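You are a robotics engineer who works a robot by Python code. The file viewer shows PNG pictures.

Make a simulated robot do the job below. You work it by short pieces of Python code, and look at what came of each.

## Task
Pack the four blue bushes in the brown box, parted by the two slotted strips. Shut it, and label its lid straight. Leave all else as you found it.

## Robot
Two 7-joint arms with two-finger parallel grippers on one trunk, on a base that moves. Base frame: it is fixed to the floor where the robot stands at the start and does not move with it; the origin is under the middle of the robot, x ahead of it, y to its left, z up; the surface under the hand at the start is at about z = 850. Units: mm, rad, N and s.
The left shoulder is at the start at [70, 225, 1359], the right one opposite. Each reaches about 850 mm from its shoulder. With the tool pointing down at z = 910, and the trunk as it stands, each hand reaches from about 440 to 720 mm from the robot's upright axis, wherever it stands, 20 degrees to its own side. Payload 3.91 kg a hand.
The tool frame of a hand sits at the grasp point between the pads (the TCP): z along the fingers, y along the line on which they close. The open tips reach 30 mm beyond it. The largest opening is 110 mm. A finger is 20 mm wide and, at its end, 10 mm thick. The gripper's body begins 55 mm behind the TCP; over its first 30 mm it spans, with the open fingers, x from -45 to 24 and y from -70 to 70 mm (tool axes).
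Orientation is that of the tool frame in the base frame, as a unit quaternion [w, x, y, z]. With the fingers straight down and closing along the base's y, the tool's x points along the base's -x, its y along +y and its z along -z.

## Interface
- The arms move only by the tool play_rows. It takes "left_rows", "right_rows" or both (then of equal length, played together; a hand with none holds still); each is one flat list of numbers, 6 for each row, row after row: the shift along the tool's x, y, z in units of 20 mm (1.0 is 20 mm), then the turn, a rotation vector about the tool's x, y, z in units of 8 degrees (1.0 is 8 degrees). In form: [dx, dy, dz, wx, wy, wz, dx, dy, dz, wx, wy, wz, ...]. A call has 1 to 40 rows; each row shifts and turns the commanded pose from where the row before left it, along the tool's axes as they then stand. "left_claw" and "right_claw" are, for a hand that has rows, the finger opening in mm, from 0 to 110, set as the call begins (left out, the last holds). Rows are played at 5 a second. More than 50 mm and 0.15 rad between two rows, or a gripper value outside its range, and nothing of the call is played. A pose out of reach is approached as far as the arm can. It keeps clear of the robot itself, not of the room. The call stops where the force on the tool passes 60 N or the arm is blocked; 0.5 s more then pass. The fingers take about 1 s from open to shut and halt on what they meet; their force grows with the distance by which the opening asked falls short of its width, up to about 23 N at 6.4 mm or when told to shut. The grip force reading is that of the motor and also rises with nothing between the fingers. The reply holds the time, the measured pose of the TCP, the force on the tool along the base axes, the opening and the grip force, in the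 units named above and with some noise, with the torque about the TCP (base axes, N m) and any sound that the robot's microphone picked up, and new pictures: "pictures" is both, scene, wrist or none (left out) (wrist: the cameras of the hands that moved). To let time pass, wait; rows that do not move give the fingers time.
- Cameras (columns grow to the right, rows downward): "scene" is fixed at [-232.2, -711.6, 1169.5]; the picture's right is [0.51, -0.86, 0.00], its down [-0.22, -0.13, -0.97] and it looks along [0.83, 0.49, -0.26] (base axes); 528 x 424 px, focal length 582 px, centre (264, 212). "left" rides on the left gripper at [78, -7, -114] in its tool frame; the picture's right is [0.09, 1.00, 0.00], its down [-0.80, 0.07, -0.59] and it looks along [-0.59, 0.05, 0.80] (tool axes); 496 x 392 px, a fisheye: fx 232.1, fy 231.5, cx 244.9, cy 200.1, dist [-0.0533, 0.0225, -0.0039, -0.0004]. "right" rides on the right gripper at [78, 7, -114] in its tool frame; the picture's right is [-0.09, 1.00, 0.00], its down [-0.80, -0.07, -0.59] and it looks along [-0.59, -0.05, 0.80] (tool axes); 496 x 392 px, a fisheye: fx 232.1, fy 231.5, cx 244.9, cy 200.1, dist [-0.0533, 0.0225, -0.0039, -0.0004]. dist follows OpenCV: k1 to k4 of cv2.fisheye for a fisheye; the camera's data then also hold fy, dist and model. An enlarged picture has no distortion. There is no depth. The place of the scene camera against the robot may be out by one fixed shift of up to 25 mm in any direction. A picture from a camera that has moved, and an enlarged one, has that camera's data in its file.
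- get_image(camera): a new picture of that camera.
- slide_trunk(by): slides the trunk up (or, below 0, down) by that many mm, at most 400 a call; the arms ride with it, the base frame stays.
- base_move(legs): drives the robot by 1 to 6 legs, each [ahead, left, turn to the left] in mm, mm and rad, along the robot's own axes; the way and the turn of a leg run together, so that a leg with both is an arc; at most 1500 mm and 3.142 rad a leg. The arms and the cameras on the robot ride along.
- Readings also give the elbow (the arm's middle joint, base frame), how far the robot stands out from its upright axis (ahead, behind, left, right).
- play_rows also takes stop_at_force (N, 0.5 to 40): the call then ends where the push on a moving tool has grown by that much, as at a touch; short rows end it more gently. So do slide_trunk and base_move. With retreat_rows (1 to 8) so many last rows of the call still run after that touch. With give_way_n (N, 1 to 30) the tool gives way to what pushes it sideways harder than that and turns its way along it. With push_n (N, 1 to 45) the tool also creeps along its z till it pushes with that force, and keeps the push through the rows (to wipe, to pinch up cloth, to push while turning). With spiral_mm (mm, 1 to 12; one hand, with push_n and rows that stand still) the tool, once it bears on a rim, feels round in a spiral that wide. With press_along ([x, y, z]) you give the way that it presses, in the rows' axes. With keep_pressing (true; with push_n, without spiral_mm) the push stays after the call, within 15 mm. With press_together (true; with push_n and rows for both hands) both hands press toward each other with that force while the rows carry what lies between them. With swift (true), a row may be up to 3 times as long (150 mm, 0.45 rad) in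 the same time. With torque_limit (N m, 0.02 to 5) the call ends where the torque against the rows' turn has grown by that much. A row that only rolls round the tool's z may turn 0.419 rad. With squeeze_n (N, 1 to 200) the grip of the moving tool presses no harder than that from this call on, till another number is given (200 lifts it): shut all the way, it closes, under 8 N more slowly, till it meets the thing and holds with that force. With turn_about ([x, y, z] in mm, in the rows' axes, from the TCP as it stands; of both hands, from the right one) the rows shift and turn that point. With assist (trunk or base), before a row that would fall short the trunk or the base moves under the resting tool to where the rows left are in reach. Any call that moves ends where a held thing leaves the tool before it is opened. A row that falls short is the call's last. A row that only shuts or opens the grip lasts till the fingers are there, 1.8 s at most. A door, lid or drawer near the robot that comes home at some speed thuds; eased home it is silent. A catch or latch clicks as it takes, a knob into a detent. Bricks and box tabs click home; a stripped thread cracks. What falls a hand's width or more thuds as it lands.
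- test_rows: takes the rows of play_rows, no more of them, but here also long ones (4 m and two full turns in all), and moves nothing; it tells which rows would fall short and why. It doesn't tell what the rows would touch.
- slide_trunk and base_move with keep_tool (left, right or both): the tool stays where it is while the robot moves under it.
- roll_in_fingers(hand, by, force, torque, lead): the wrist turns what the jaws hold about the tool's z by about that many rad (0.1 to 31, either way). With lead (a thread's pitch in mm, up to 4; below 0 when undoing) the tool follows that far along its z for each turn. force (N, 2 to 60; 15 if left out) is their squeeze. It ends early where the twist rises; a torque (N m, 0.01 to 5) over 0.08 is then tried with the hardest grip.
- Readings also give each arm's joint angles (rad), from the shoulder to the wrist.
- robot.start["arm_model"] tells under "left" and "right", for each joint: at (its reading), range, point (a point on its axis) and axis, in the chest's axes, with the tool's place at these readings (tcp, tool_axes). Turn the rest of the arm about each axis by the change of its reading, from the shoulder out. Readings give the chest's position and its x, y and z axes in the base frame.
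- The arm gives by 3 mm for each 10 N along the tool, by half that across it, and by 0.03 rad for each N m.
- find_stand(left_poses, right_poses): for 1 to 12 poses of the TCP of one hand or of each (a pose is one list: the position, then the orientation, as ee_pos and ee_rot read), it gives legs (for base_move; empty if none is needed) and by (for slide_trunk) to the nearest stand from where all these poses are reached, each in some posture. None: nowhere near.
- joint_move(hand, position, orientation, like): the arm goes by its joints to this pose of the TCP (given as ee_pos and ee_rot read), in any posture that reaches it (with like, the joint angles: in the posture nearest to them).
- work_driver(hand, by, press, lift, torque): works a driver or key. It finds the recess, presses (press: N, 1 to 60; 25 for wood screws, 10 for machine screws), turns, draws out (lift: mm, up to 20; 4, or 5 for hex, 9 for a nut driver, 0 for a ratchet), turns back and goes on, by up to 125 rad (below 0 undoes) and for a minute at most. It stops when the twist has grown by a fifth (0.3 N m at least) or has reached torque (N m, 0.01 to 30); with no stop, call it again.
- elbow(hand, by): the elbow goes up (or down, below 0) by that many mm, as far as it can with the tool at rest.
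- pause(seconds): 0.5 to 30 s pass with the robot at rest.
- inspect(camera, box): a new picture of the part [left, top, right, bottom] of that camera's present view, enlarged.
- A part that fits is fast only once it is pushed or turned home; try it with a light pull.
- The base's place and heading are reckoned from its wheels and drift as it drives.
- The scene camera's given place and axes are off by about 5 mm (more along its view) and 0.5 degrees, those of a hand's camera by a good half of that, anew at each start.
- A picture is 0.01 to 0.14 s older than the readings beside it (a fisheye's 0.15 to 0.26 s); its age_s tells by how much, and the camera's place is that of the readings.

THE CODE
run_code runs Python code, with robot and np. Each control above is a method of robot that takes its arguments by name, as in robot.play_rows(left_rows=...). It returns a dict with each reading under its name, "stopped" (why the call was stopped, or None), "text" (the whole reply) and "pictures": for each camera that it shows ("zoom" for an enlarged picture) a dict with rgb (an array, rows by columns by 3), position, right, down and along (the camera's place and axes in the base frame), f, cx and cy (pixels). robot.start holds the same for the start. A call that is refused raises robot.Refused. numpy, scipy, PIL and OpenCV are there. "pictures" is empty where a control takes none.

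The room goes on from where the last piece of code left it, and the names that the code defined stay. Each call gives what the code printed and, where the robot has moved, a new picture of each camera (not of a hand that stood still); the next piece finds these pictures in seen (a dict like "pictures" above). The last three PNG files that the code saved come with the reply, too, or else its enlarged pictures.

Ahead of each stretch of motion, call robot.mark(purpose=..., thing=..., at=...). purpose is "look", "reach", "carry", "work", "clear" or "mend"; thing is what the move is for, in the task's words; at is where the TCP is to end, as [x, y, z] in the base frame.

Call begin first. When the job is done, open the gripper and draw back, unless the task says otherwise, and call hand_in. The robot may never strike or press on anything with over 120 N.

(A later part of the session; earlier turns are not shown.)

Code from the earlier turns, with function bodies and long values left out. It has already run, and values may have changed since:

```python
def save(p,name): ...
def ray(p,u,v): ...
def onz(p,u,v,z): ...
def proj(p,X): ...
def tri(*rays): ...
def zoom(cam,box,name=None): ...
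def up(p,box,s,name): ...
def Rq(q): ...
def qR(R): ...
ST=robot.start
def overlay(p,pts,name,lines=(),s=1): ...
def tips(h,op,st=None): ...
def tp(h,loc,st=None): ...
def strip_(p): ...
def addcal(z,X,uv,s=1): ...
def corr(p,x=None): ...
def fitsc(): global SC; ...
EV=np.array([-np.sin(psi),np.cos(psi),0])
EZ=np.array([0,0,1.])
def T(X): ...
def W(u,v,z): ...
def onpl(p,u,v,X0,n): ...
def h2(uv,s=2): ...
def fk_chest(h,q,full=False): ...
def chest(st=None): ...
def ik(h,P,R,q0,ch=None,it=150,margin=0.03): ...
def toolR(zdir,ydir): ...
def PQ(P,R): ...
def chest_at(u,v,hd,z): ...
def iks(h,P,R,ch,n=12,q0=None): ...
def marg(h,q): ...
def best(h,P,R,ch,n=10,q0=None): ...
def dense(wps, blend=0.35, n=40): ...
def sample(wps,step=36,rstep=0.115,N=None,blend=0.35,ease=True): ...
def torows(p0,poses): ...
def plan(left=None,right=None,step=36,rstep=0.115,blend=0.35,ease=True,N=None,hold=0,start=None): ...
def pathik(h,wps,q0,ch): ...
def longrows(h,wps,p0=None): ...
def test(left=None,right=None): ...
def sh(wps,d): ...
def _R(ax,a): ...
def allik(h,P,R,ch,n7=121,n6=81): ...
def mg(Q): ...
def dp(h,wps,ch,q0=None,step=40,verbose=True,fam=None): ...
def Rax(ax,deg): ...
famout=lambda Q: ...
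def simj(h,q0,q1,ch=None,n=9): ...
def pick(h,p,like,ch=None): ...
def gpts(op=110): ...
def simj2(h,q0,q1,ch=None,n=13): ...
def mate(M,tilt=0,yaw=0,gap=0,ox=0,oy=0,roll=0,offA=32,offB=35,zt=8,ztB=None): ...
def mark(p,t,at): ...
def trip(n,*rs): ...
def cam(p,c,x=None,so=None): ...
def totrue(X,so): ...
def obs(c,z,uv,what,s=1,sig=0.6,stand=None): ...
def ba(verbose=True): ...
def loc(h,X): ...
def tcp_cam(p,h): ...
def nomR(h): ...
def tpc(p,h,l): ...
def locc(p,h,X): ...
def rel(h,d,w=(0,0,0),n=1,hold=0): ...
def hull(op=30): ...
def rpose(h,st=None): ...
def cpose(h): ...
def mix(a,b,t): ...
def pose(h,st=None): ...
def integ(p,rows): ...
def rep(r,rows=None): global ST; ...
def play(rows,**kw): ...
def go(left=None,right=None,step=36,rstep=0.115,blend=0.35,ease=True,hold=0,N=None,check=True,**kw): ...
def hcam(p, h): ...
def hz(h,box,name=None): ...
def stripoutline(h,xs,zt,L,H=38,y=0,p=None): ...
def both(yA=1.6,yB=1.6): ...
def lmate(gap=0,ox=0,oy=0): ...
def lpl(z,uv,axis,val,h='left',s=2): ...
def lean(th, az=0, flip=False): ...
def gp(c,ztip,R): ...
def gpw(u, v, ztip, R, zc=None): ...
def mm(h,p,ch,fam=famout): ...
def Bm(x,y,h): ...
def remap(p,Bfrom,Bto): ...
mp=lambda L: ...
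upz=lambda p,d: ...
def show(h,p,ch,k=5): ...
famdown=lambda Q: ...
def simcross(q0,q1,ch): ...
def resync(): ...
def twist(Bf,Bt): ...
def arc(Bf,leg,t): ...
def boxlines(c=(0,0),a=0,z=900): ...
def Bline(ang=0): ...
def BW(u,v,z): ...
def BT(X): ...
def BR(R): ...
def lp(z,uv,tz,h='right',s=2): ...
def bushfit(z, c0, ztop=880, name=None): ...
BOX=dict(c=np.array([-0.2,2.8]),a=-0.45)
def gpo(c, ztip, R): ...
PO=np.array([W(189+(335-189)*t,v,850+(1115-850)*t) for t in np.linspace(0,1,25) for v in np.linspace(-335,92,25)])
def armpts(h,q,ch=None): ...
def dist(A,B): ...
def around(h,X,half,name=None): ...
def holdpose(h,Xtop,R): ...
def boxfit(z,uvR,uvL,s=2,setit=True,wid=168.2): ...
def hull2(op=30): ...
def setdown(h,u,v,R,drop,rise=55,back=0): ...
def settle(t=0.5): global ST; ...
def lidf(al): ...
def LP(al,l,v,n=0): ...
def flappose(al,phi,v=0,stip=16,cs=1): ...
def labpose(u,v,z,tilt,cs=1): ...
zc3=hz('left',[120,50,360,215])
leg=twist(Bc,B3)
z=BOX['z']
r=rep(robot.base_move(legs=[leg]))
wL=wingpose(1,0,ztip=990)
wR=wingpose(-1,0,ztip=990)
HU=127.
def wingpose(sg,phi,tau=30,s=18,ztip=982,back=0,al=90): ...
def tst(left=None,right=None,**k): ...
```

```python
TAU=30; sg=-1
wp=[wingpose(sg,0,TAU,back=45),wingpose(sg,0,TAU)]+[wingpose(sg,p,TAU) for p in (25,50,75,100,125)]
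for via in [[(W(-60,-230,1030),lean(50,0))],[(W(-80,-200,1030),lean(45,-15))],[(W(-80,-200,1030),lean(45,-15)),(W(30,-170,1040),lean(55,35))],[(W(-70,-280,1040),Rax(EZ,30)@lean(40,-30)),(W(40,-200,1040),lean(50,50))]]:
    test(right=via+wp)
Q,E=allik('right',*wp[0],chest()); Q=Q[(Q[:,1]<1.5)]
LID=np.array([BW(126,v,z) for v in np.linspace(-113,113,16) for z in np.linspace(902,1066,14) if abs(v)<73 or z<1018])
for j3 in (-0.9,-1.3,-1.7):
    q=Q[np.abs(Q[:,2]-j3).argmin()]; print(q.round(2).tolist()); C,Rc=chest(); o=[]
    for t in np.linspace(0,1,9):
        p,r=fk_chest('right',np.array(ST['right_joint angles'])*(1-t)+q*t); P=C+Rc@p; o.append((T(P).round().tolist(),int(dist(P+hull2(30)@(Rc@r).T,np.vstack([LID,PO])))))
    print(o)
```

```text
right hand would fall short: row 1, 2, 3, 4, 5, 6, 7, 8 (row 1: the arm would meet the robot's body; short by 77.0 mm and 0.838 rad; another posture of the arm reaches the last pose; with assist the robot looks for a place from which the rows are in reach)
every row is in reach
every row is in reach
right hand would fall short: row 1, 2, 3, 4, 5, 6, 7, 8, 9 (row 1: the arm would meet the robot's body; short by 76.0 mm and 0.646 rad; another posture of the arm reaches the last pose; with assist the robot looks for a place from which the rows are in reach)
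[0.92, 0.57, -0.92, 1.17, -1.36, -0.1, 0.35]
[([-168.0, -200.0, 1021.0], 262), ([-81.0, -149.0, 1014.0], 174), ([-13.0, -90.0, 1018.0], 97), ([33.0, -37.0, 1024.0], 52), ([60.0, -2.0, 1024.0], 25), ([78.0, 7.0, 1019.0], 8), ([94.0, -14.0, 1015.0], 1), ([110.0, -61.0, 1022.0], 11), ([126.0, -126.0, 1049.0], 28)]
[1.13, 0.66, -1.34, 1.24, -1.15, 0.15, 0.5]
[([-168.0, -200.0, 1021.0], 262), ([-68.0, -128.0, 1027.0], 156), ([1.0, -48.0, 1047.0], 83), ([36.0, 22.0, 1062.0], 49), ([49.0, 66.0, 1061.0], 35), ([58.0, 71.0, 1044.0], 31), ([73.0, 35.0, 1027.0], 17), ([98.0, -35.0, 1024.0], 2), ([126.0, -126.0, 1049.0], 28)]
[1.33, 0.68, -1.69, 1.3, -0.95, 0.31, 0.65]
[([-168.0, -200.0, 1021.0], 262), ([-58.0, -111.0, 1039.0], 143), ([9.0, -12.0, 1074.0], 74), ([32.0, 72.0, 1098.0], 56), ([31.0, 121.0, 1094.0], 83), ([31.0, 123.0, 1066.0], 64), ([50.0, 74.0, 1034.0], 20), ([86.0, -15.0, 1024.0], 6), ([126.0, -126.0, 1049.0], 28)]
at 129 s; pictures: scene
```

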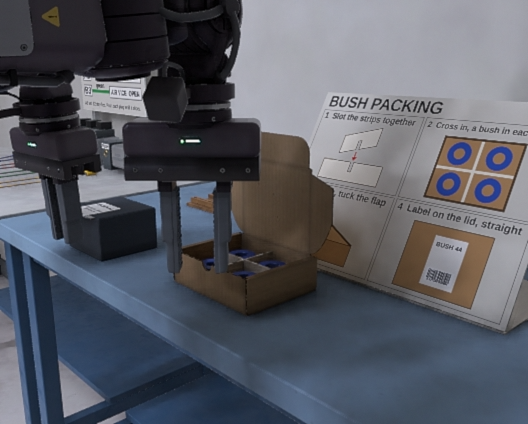

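```python
def wing_outline(): return [(0,2),(14,6),(28,24),(39,50),(40,101),(0,115)]
def lidpts(al=90,phiL=0,phiR=0,phiF=0):
    pts=[LP(al,l,v) for l in np.linspace(0,123,9) for v in np.linspace(-72,72,11)]
    for sg,ph in((1,phiL),(-1,phiR)):
        o=wing_outline()
        for (s0,l0),(s1,l1) in zip(o[:-1],o[1:]):
            for t in np.linspace(0,1,6):
                s=s0+(s1-s0)*t; pts.append(LP(al,l0+(l1-l0)*t,sg*(72+s*np.cos(np.radians(ph))),-s*np.sin(np.radians(ph))))
    for s in (14,28,42):
        for v in np.linspace(-68,68,11): pts.append(LP(al,123+s*np.cos(np.radians(phiF)),v,-s*np.sin(np.radians(phiF))))
    return np.array(pts)
def lidlines(al=90,phiL=0,phiR=0,phiF=0,n0=0):
    L=[[LP(al,l,v,n0) for l,v in[(0,-72),(123,-72),(123,72),(0,72),(0,-72)]]]
    for sg,ph in((1,phiL),(-1,phiR)): L.append([LP(al,l,sg*(72+s*np.cos(np.radians(ph))),n0-s*np.sin(np.radians(ph))) for s,l in wing_outline()])
    L.append([LP(al,123+s*np.cos(np.radians(phiF)),v,n0-s*np.sin(np.radians(phiF))) for s,v in[(0,-68),(25,-68),(42,-48),(42,48),(25,68),(0,68)]])
    return L
LID=lidpts()
wl=[(W(-40,150,1035),lean(45,-20)),wingpose(1,0,TAU,back=62)]; wr=[(W(-70,-195,1035),lean(45,-15)),wingpose(-1,0,TAU,back=62)]
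rows=plan(wl,wr); n=len(rows['left_rows'])//6; print(n,robot.test_rows(**rows)['text'])
for h,w in(('left',wl),('right',wr)): print([int(dist(P+hull2(30)@R.T,np.vstack([LID,PO]))) for P,R in sample([pose(h)]+w,N=n)])
mark('reach','wings of the lid',wingpose(1,0,TAU)[0])
r=go(wl,wr,left_claw=26,right_claw=26,hold=2)
if r:
    zl5=hz('left',[130,40,360,235]); overlay(zl5,[],'a.png',lines=lidlines()+boxlines(BOX['c'],BOX['a'],901.5),s=2)
    zr5=hz('right',[130,40,360,235]); overlay(zr5,[],'b.png',lines=lidlines()+boxlines(BOX['c'],BOX['a'],901.5),s=2)
```

```text
26 every row is in reach
[258, 253, 246, 238, 226, 210, 194, 179, 163, 148, 133, 119, 106, 94, 83, 73, 63, 54, 46, 40, 36, 34, 34, 37, 41, 43]
[266, 265, 265, 261, 254, 246, 234, 222, 210, 193, 161, 142, 130, 120, 112, 101, 88, 75, 64, 54, 46, 41, 40, 40, 42, 43]
t 134.6 stopped None
  left T [ 127.3  138.9 1061.8] dev 0.9 z [-0.004, -0.5, -0.866] y [1.0, -0.008, -0.0] F [ 0.3 -1.3  0.5] open 25.9 grip 0.0 q [0.99, 0.64, -1.05, 1.28, -1.32, -0.02, 0.45]
  right T [ 124.9 -133.4 1061.7] dev 0.8 z [0.005, 0.501, -0.865] y [-1.0, 0.008, -0.001] F [-0.7  0.4  0.9] open 26.1 grip 0.1 q [0.83, 0.56, -0.73, 1.22, -1.47, -0.22, 0.34]
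at 135 s; pictures: scene, right, left, a.png, b.png
```

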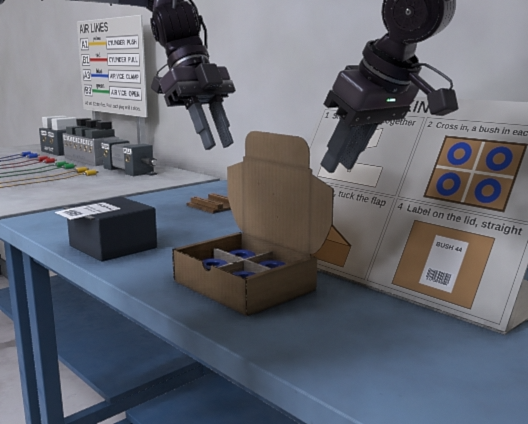

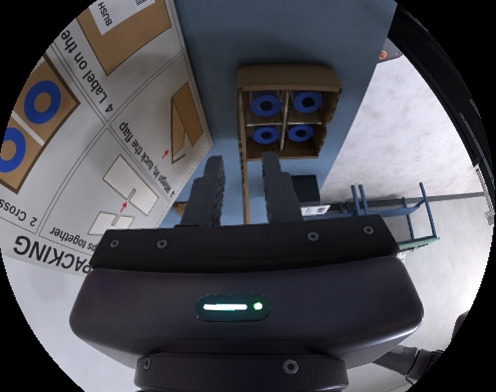

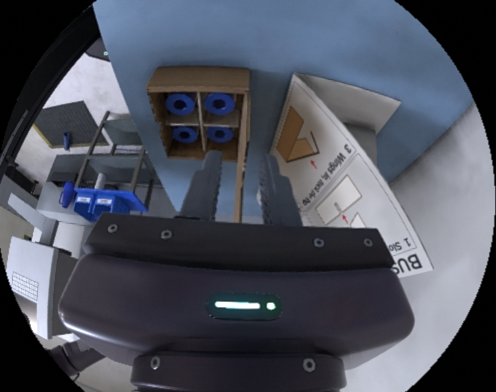

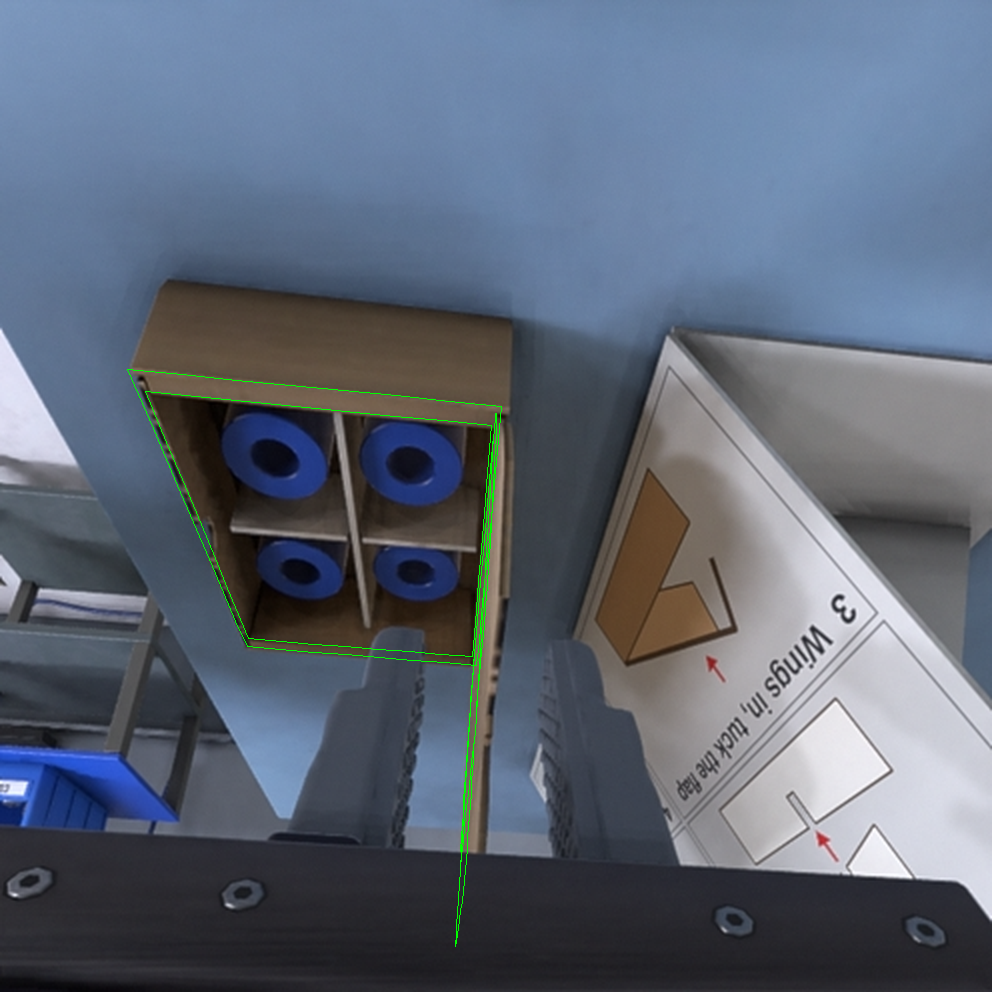

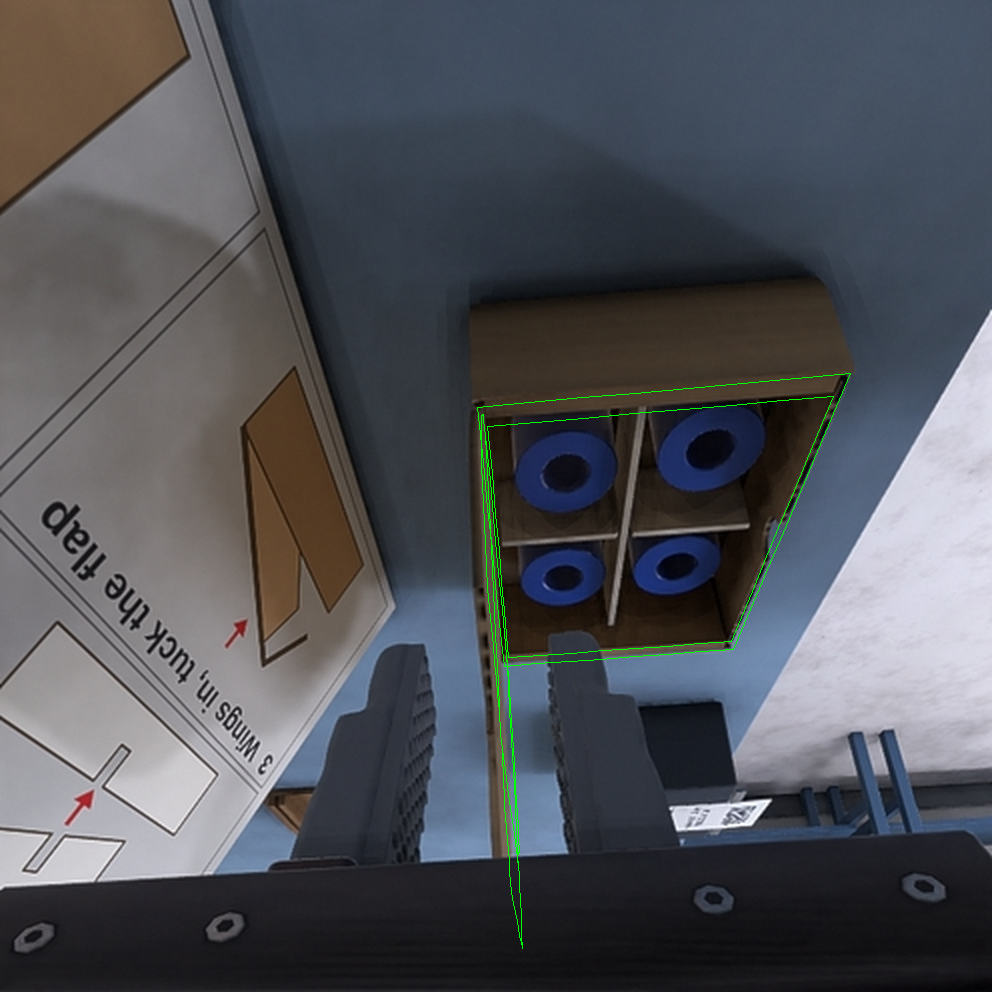

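```python
for z,sg,uvs in((zl5,1,[(503,600),(477,850),(510,408),(130,370)]),(zr5,-1,[(481,590),(500,855),(472,405),(851,373)])):
    print('wing corner',BT(onpl(z,*h2(uvs[0]),BW(0,sg*112,0),EV)),BT(onz(z,*h2(uvs[0]),1003.5)),'flap edge',BT(onpl(z,*h2(uvs[1]),BW(0,sg*68,0),EV)),'back',BT(onz(z,*h2(uvs[2]),901.5)),'front',BT(onz(z,*h2(uvs[3]),901.5)))
zs5=cam(zoom('scene',[165,115,345,320]),'scene'); HU=129.7; overlay(zs5,[],'a.png',lines=lidlines()+boxlines(BOX['c'],BOX['a'],901.5),s=2)
```

```text
wing corner [ 131.1  113.1 1007.7] [ 131.4  107.7 1003.5] flap edge [ 129.6   69.1 1060.6] back [131.9  83.5 901.5] front [  0.8  83.6 901.5]
wing corner [ 128.7 -110.9 1002.5] [ 128.7 -112.1 1003.5] flap edge [ 129.1  -66.9 1060.9] back [130.8 -84.9 901.5] front [  0.1 -84.1 901.5]
at 135 s; pictures: a.png
```

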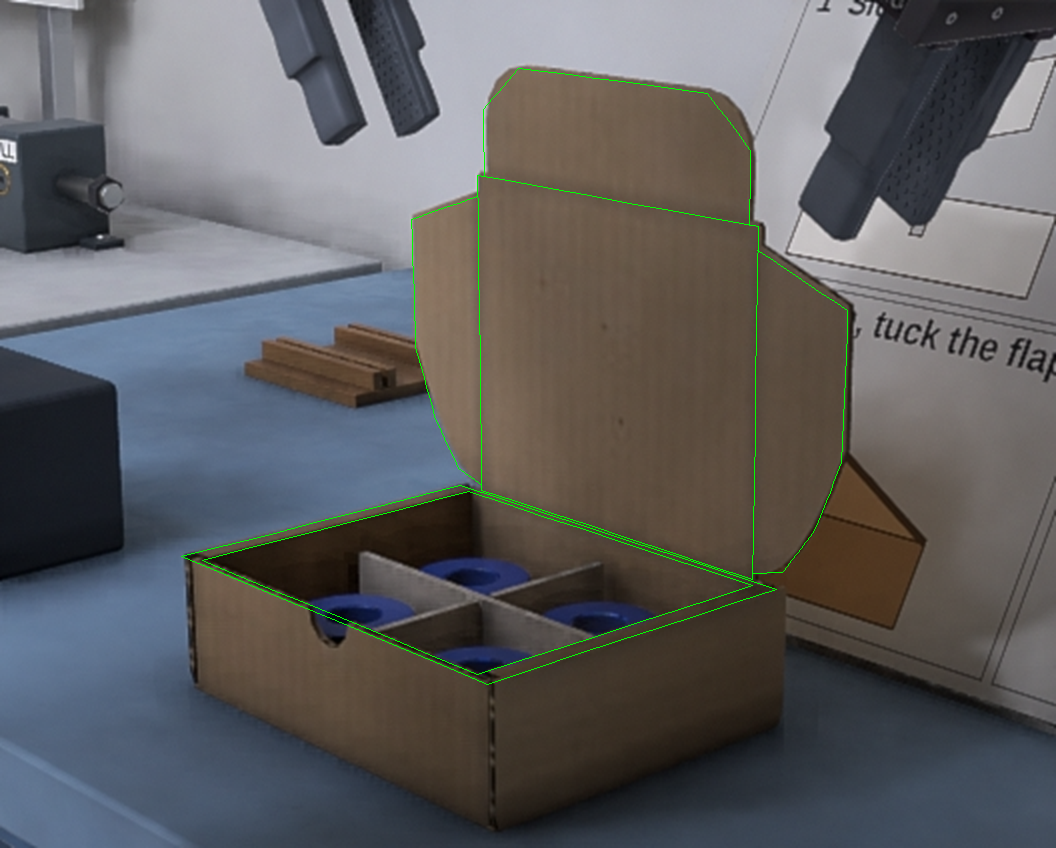

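```python
BOX['c']=BOX['c']+[0.2,-0.2]
def wingpose(sg,phi,tau=30,s=20,ztip=982,back=0):
    w=Rax(EZ,sg*phi+BOX['a'])@(sg*EV); t=np.radians(tau)
    z=-(np.cos(t)*EZ+np.sin(t)*w); x=np.cos(t)*w-np.sin(t)*EZ
    return (BW(HU,sg*72.5,ztip)+w*s-z*(30+back), np.column_stack([x,np.cross(z,x),z]))
r=go([wingpose(1,0)],[wingpose(-1,0)],step=18)
play(dict(left_rows=[0.]*6,right_rows=[0.]*6),left_claw=4.5,right_claw=4.5); settle()
test(left=[wingpose(1,p) for p in (20,40,60,80,100,120)])
zl5=hz('left',[130,40,360,235]); overlay(zl5,[],'a.png',s=2)
zs5=cam(zoom('scene',[165,115,345,320]),'scene'); overlay(zs5,[],'b.png',lines=lidlines()+boxlines(BOX['c'],BOX['a'],901.5),s=2)
```

```text
t 136.9 stopped None
  left T [ 130.2  109.8 1007.9] dev 0.6 z [-0.004, -0.5, -0.866] y [1.0, -0.008, -0.0] F [ 0.7  0.  -0.1] open 25.9 grip 0.0 q [0.97, 0.54, -1.17, 1.14, -1.18, -0.01, 0.4]
  right T [ 128.3 -104.9 1007.8] dev 0.9 z [0.003, 0.5, -0.866] y [-1.0, 0.008, 0.002] F [ 0.1 -0.1  0.9] open 26.1 grip 0.2 q [0.86, 0.5, -0.92, 1.1, -1.3, -0.16, 0.29]
t 137.9 stopped None
  left T [ 129.9  109.4 1007.8] dev 1.5 z [-0.004, -0.5, -0.866] y [1.0, -0.008, -0.001] F [0.8 0.5 0. ] open 4.2 grip 0.3 q [0.97, 0.54, -1.17, 1.15, -1.18, -0.01, 0.4]
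  right T [ 128.3 -104.9 1007.7] dev 0.4 z [0.001, 0.499, -0.866] y [-1.0, 0.008, 0.003] F [-0.8 -0.5  0.1] open 4.2 grip 0.1 q [0.86, 0.5, -0.92, 1.1, -1.3, -0.16, 0.29]
every row is in reach
at 138 s; pictures: scene, right, left, a.png, b.png
```

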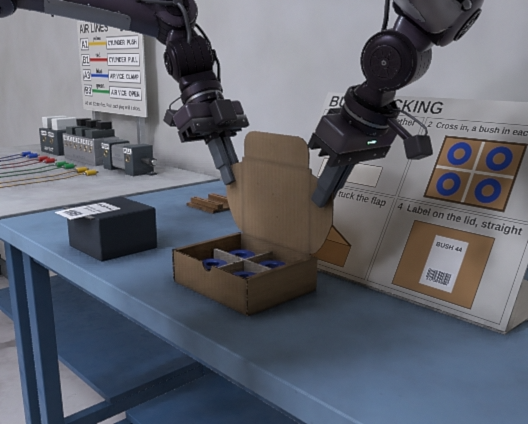

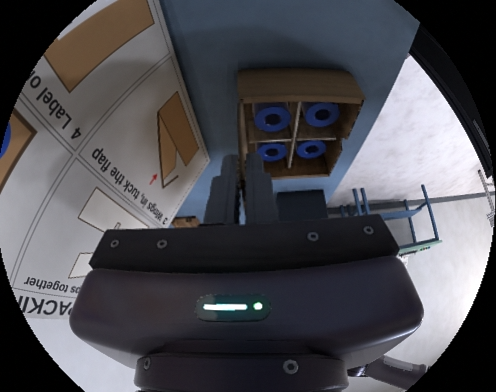

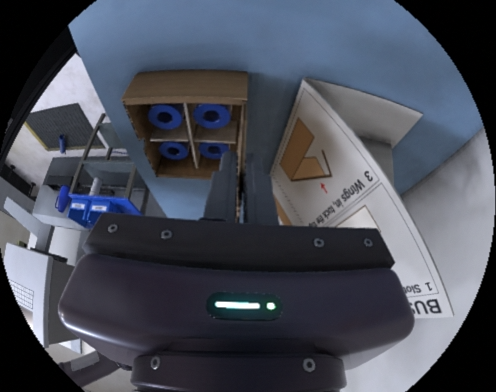

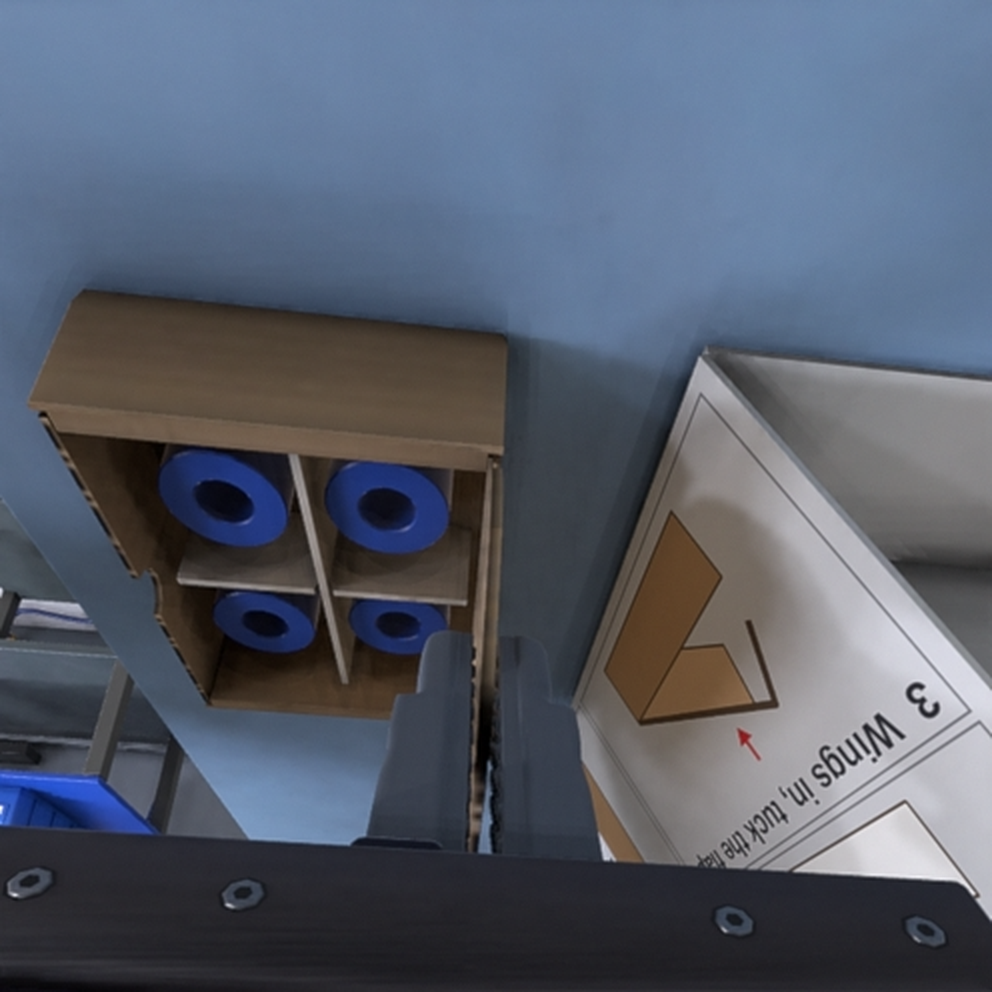

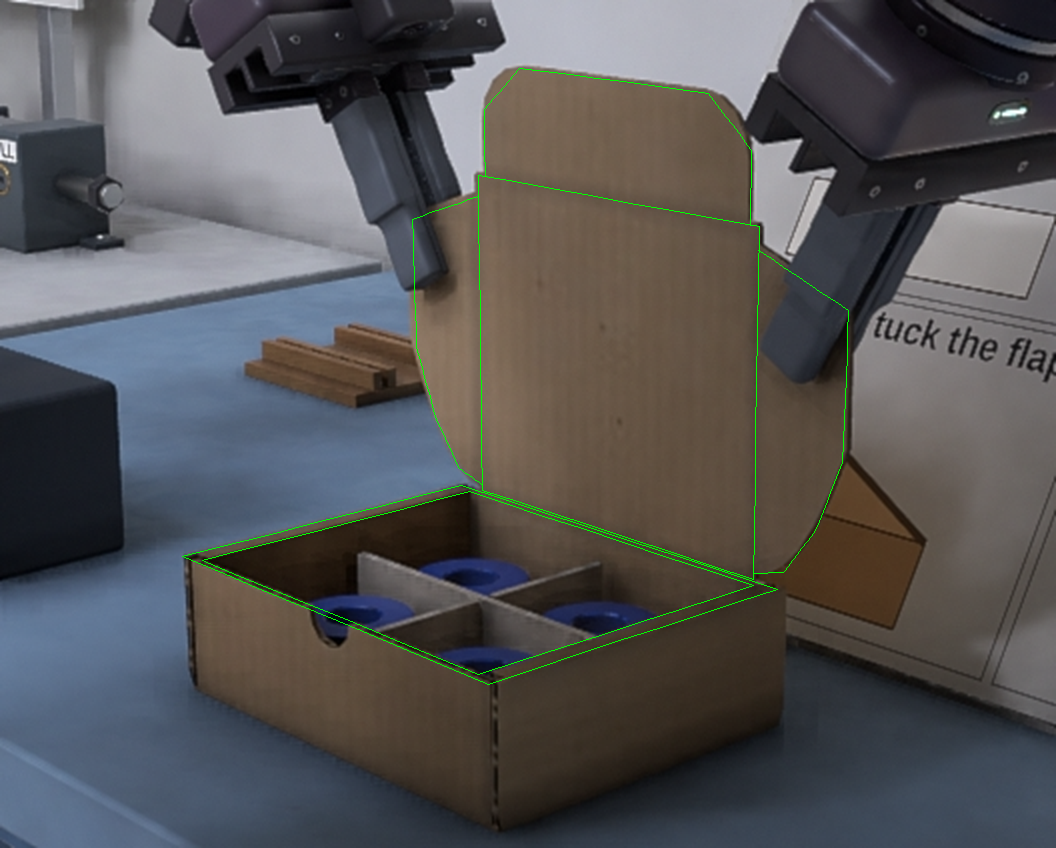

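```python
def arcrows(h,poses): return {h+'_rows':torows(pose(h),poses)}
def ramp(a,b,step):
    n=max(1,int(np.ceil(abs(b-a)/step))+(1 if abs(b-a)>3*step else 0)); w=np.ones(n)
    if n>=4: w[0]=w[-1]=0.5
    return a+(b-a)*np.cumsum(w)/w.sum()
f0=settle(1.0); print(f0['left_ft_torque'],f0['right_ft_force'])
mark('work','left wing of the lid',wingpose(1,105)[0])
r=play(arcrows('left',[wingpose(1,p) for p in ramp(0,50,5.5)]))
f1=settle(1.0); print(f1['left_ft_torque'],f1['left_ft_force'],f1['right_ft_force'],f1['left_opening'])
zs5=cam(zoom('scene',[165,115,345,320]),'scene'); overlay(zs5,[],'b.png',lines=lidlines(90,50)+boxlines(BOX['c'],BOX['a'],901.5),s=2)
```

```text
[0.0, 0.0, 0.0] [0.0, 0.4, 0.5]
t 142.1 stopped None
  left T [ 103.1   97.9 1008.1] dev 1.1 z [0.38, -0.324, -0.866] y [0.649, 0.761, 0.0] F [-2.9  0.3 -0.1] open 5.9 grip 4.8 q [0.67, 0.69, -1.03, 1.66, -0.86, -0.59, 1.24]
[-0.01, 0.06, -0.09] [-0.8, 0.8, 0.0] [1.2, -0.3, -0.4] 5.9
at 143 s; pictures: scene, left, b.png
```

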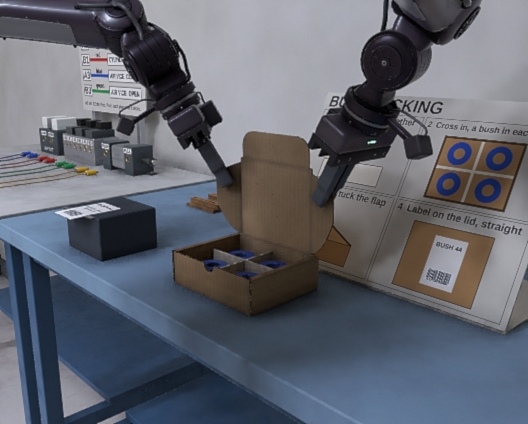

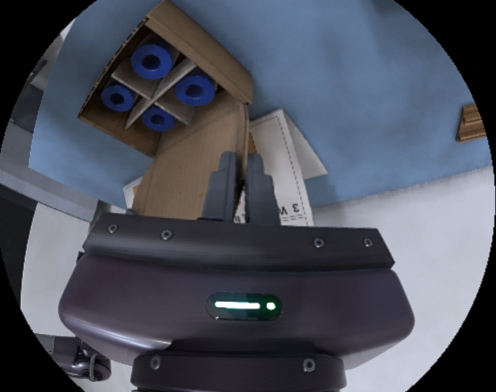

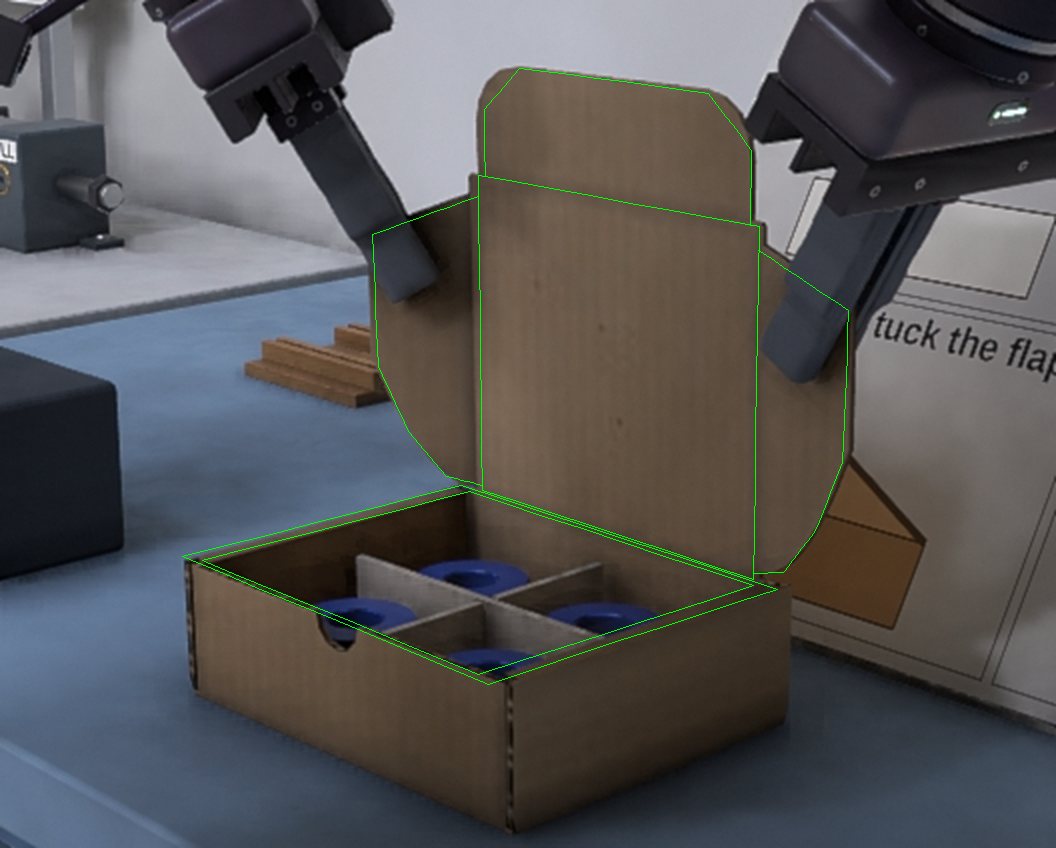

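```python
r=play(arcrows('left',[wingpose(1,p) for p in ramp(50,112,5.5)]))
f1=settle(1.0); print(f1['left_ft_torque'],f1['left_ft_force'],f1['right_ft_force'],f1['left_opening'])
zs5=cam(zoom('scene',[165,115,345,320]),'scene'); overlay(zs5,[],'b.png',lines=lidlines(90,112)+boxlines(BOX['c'],BOX['a'],901.5),s=2)
zl5=hz('left',[100,0,360,235]); overlay(zl5,[],'a.png',s=2)
```

```text
t 146.6 stopped None
  left T [  97.1   61.7 1008.2] dev 1.4 z [0.465, 0.183, -0.866] y [-0.366, 0.931, -0.0] F [-0.9 -1.   0.7] open 5.4 grip 2.6 q [0.49, 0.3, -0.9, 1.58, -0.69, -1.46, 1.92]
[-0.02, 0.09, -0.11] [-1.1, -0.9, 0.4] [2.2, -0.1, -0.6] 5.3
at 148 s; pictures: scene, left, b.png, a.png
```

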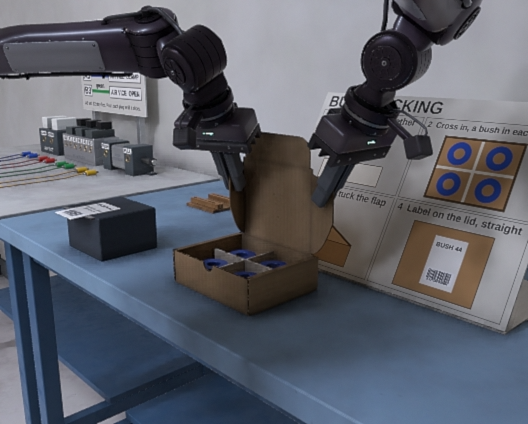

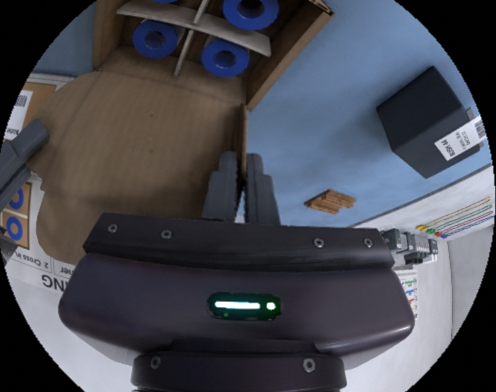

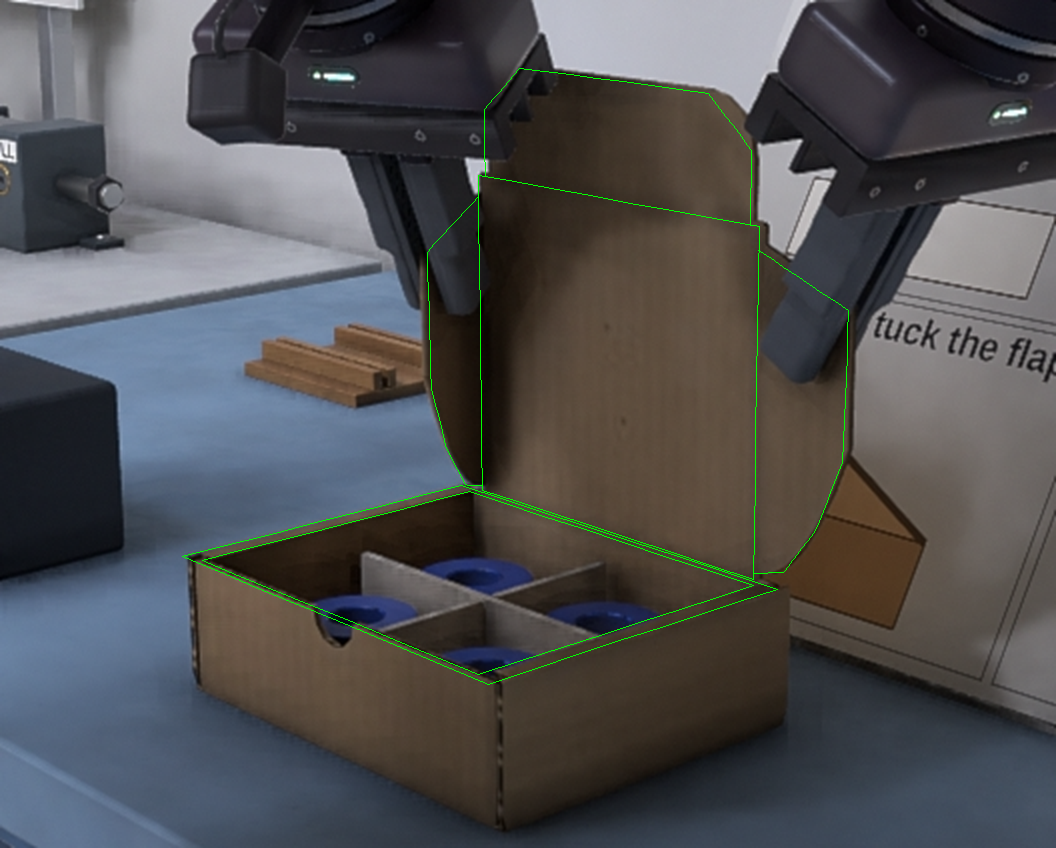

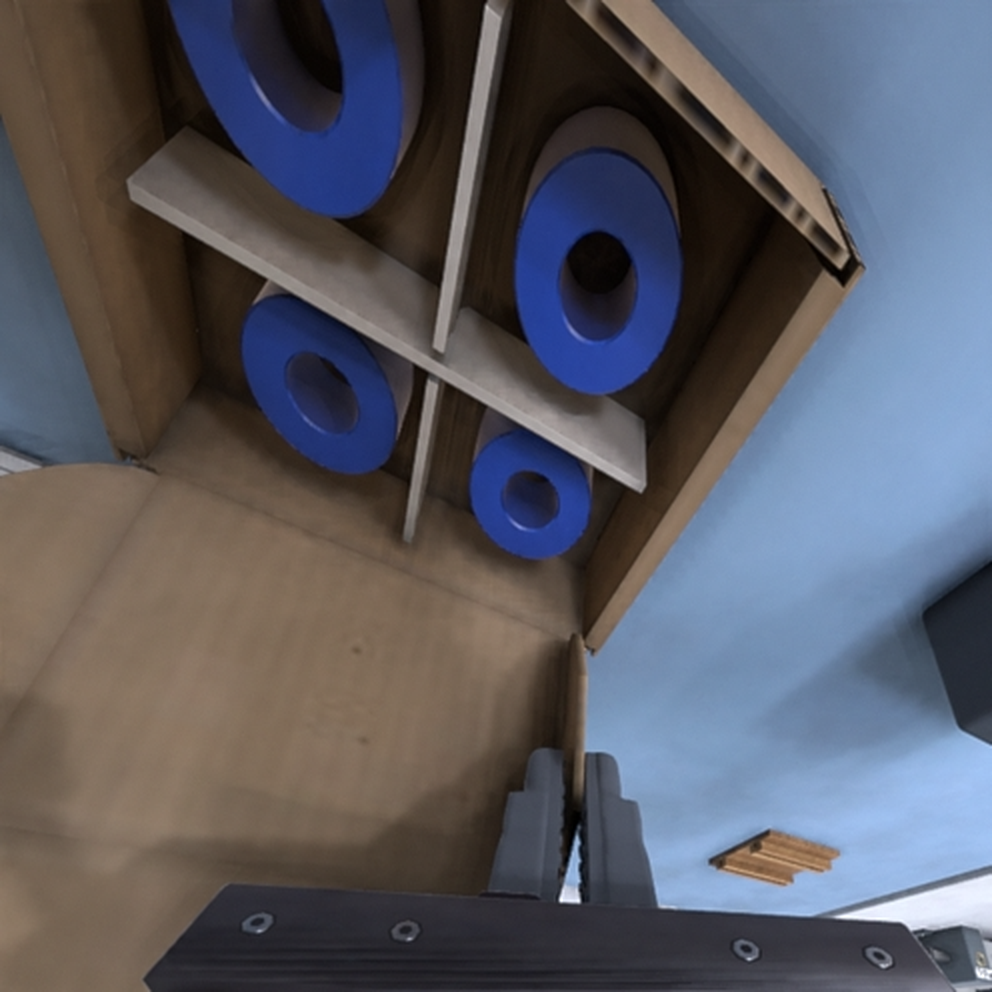

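```python
r=play(arcrows('left',[wingpose(1,p) for p in ramp(112,92,5)]))
f1=settle(1.0); print(f1['left_ft_torque'],f1['left_ft_force'],f1['right_ft_force'],f1['left_opening'])
play(dict(left_rows=[0.]*6),left_claw=32); f1=settle(1.0); print(f1['left_ft_torque'],f1['left_ft_force'])
zs5=cam(zoom('scene',[165,115,345,320]),'scene'); overlay(zs5,[],'b.png',lines=lidlines(90,80)+boxlines(BOX['c'],BOX['a'],901.5),s=2)
zl5=hz('left',[190,60,320,230]); overlay(zl5,[],'a.png',s=2,lines=[lidlines(90,p)[1] for p in (70,80,90)])
```

```text
t 148.9 stopped None
  left T [  94.7   74.1 1007.7] dev 1.0 z [0.501, 0.012, -0.865] y [-0.025, 1.0, -0.0] F [-0.8 -0.8  1.7] open 4.9 grip 1.7 q [0.54, 0.47, -0.97, 1.68, -0.79, -1.19, 1.79]
[0.01, -0.01, -0.05] [0.3, -0.5, 2.0] [0.2, -1.0, 0.2] 4.7
t 151.5 stopped None
  left T [  94.5   74.3 1007.6] dev 1.0 z [0.501, 0.012, -0.865] y [-0.025, 1.0, 0.0] F [ 0.4  1.  -0.3] open 31.9 grip 0.2 q [0.54, 0.47, -0.97, 1.67, -0.78, -1.2, 1.79]
[0.01, 0.01, 0.0] [0.3, 0.0, 0.4]
at 153 s; pictures: scene, left, b.png, a.png
```

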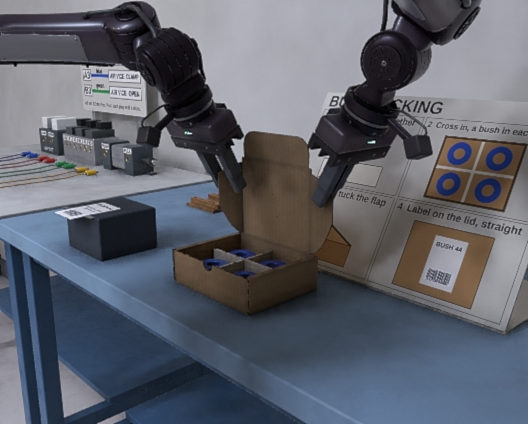

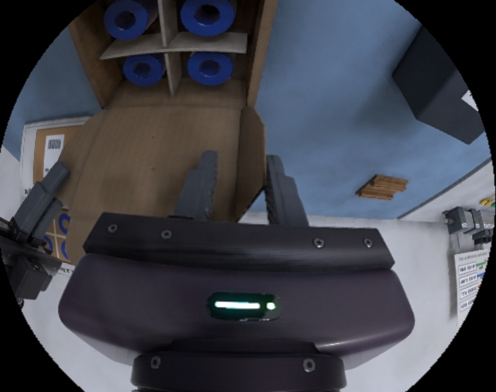

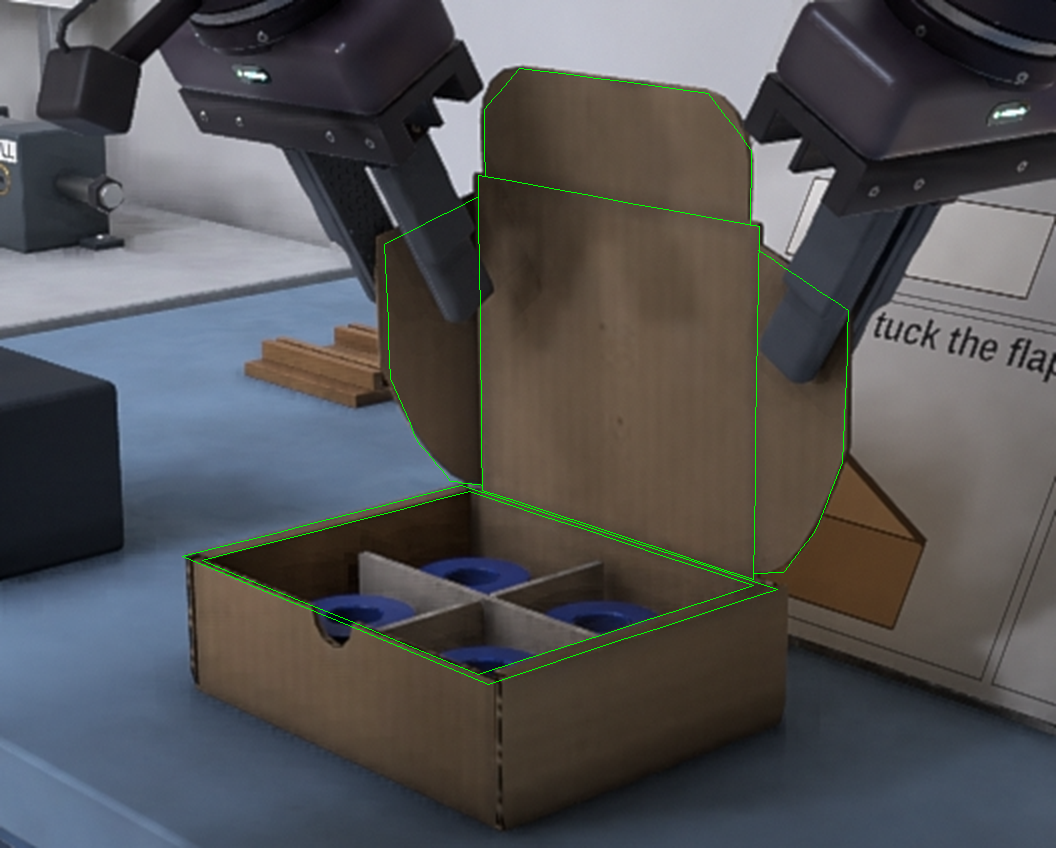

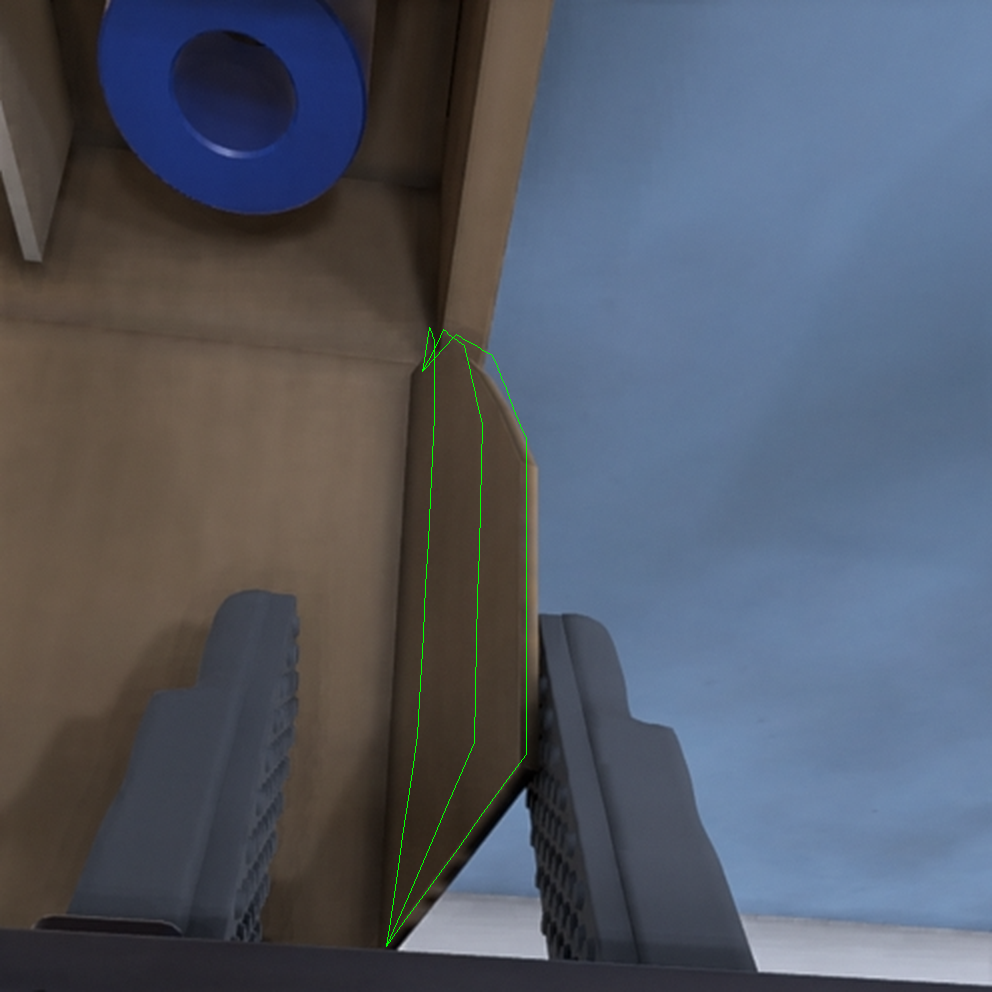

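```python
LL=123.5
def flappose(al,phi,tau=40,v=15,s=17,back=0,sg=1):
    d,o=lidf(al); Rb=Rax(EZ,BOX['a']); f=Rb@(np.cos(np.radians(phi))*d-np.sin(np.radians(phi))*o); w=Rb@(sg*EV); t=np.radians(tau)
    z=-(np.cos(t)*f+np.sin(t)*w); x=np.cos(t)*w-np.sin(t)*f
    return (LP(al,LL,v)+f*s-z*(30+back),np.column_stack([x,np.cross(z,x),z]))
BOX['c']=BOX['c']+[0.3,-1.0]
LID=lidpts(90,69,0,0)
wl=[wingpose(1,92,back=60),(BW(75,85,1105),wingpose(1,45,tau=35)[1]),flappose(90,0,back=58),flappose(90,0,back=30)]
A_=sample([pose('left')]+wl); print(len(A_),[int(dist(P+hull2(30)@R.T,LID)) for P,R in A_])
test(left=wl+[flappose(90,p) for p in (0,25,50,75,100,115)])
test(left=wl+[flappose(90,0)],right=[pose('right')]*5)
for tau in (40,50):
    P,R=flappose(90,112,tau); print(tau,np.array([BT(P+R@g) for g in hull2(5)]).min(0))
    print([int(dist(flappose(90,0,tau)[0]+hull2(5)@flappose(90,0,tau)[1].T,wingpose(-1,p)[0]+hull2(5)@wingpose(-1,p)[1].T)) for p in (0,30,60,90,105)],[int(dist(flappose(90,p,tau)[0]+hull2(5)@flappose(90,p,tau)[1].T,wingpose(-1,55)[0]+hull2(5)@wingpose(-1,55)[1].T)) for p in (0,30,60,90,112)])
```

```text
18 [15, 19, 35, 41, 41, 37, 33, 30, 27, 24, 22, 20, 15, 16, 21, 28, 29, 29]
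every row is in reach
every row is in reach
40 [-76.9   7.3 905. ]
[110, 101, 70, 32, 16] [76, 73, 76, 73, 74]
50 [-53.8   8.6 910.6]
[111, 102, 70, 31, 18] [76, 73, 78, 73, 74]
at 153 s; pictures: scene
```

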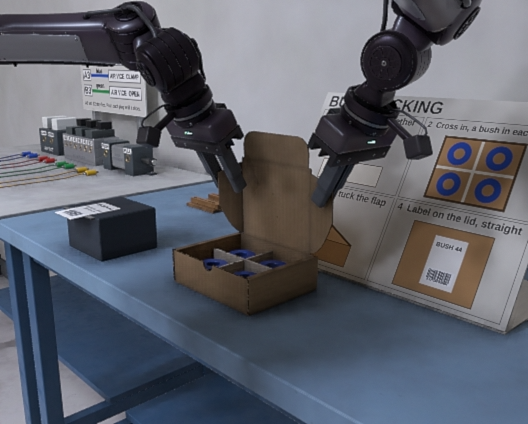

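```python
def boxpts(x0,x1,y0,y1,z0,z1,d=8):
    X,Y,Z=[np.linspace(a,b,max(2,int(abs(b-a)/d)+1)) for a,b in((x0,x1),(y0,y1),(z0,z1))]
    G=np.array(np.meshgrid(X,Y,Z)).reshape(3,-1).T
    k=np.isin(G[:,0],X[[0,-1]])|np.isin(G[:,1],Y[[0,-1]])|np.isin(G[:,2],Z[[0,-1]]); return G[k]
def hull3(op):
    return np.vstack([boxpts(-10,10,s*op/2,s*(op/2+10.5),3,30,5) for s in(1,-1)]+[boxpts(-10,10,s*op/2,s*(op/2+15),-55,3) for s in(1,-1)]+[boxpts(-24,24,-68,68,-115,-55),boxpts(-45,-24,-22,22,-105,-62),boxpts(-38,38,-38,38,-215,-115,12),boxpts(62,100,-17,17,-135,-98)])
from scipy.spatial import cKDTree
def dist(A,B): return cKDTree(B).query(A)[0].min()
def hp(p,op): return p[0]+hull3(op)@p[1].T
for v,tl,tr in ((15,40,30),(33,42,30),(33,42,42),(33,42,50)):
    print(v,tl,tr,[int(dist(hp(flappose(90,0,tl,v),5),hp(wingpose(-1,p,tr),5))) for p in (60,90,104)],'lid',[int(dist(hp(wingpose(-1,p,tr),5),lidpts(90,69,200,0)[99+60:])) for p in (60,90,104)],
          'flap fold: wing',[int(dist(hp(flappose(90,p,tl,v),5),lidpts(90,69)[99:129])) for p in (60,90,111)],'zmin',hp(flappose(90,111,tl,v),5)[:,2].min().round())
```

```text
15 40 30 [73, 35, 18] lid [33, 32, 24] flap fold: wing [44, 29, 7] zmin 908.0
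33 42 30 [84, 45, 30] lid [33, 32, 24] flap fold: wing [30, 16, 10] zmin 910.0
33 42 42 [100, 56, 35] lid [44, 43, 39] flap fold: wing [30, 16, 10] zmin 910.0
33 42 50 [110, 64, 41] lid [48, 46, 43] flap fold: wing [30, 16, 10] zmin 910.0
at 153 s; pictures: none, as the robot has not moved
```

```python
FK=dict(tau=42,v=33)
wl=[wingpose(1,92,back=60),(BW(78,95,1105),wingpose(1,45,tau=36)[1]),flappose(90,0,back=58,**FK),flappose(90,0,back=36,**FK)]
A_=sample([pose('left')]+wl); print(len(A_),[int(dist(hp(p,28),LID)) for p in A_])
test(left=wl+[flappose(90,p,**FK) for p in (0,25,50,75,100,115)])
mark('reach','tuck flap of the lid',flappose(90,0,**FK)[0])
r=go(left=wl,left_claw=26,hold=2)
zl5=hz('left',[130,40,360,235]); overlay(zl5,[],'a.png',lines=lidlines(90,69)+boxlines(BOX['c'],BOX['a'],901.5),s=2)
zs5=cam(zoom('scene',[165,115,345,320]),'scene'); overlay(zs5,[],'b.png',lines=lidlines(90,69)+boxlines(BOX['c'],BOX['a'],901.5),s=2)
```

```text
18 [1, 10, 32, 39, 37, 35, 33, 32, 31, 29, 27, 24, 21, 19, 18, 18, 15, 14]
every row is in reach
t 156.6 stopped None
  left T [ 130.8   78.1 1091.5] dev 2.7 z [-0.005, -0.67, -0.743] y [1.0, -0.009, 0.0] F [0.  0.  0.4] open 25.8 grip 0.1 q [0.95, 0.58, -0.98, 1.28, -1.25, 0.1, 0.47]
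at 157 s; pictures: scene, left, a.png, b.png
```

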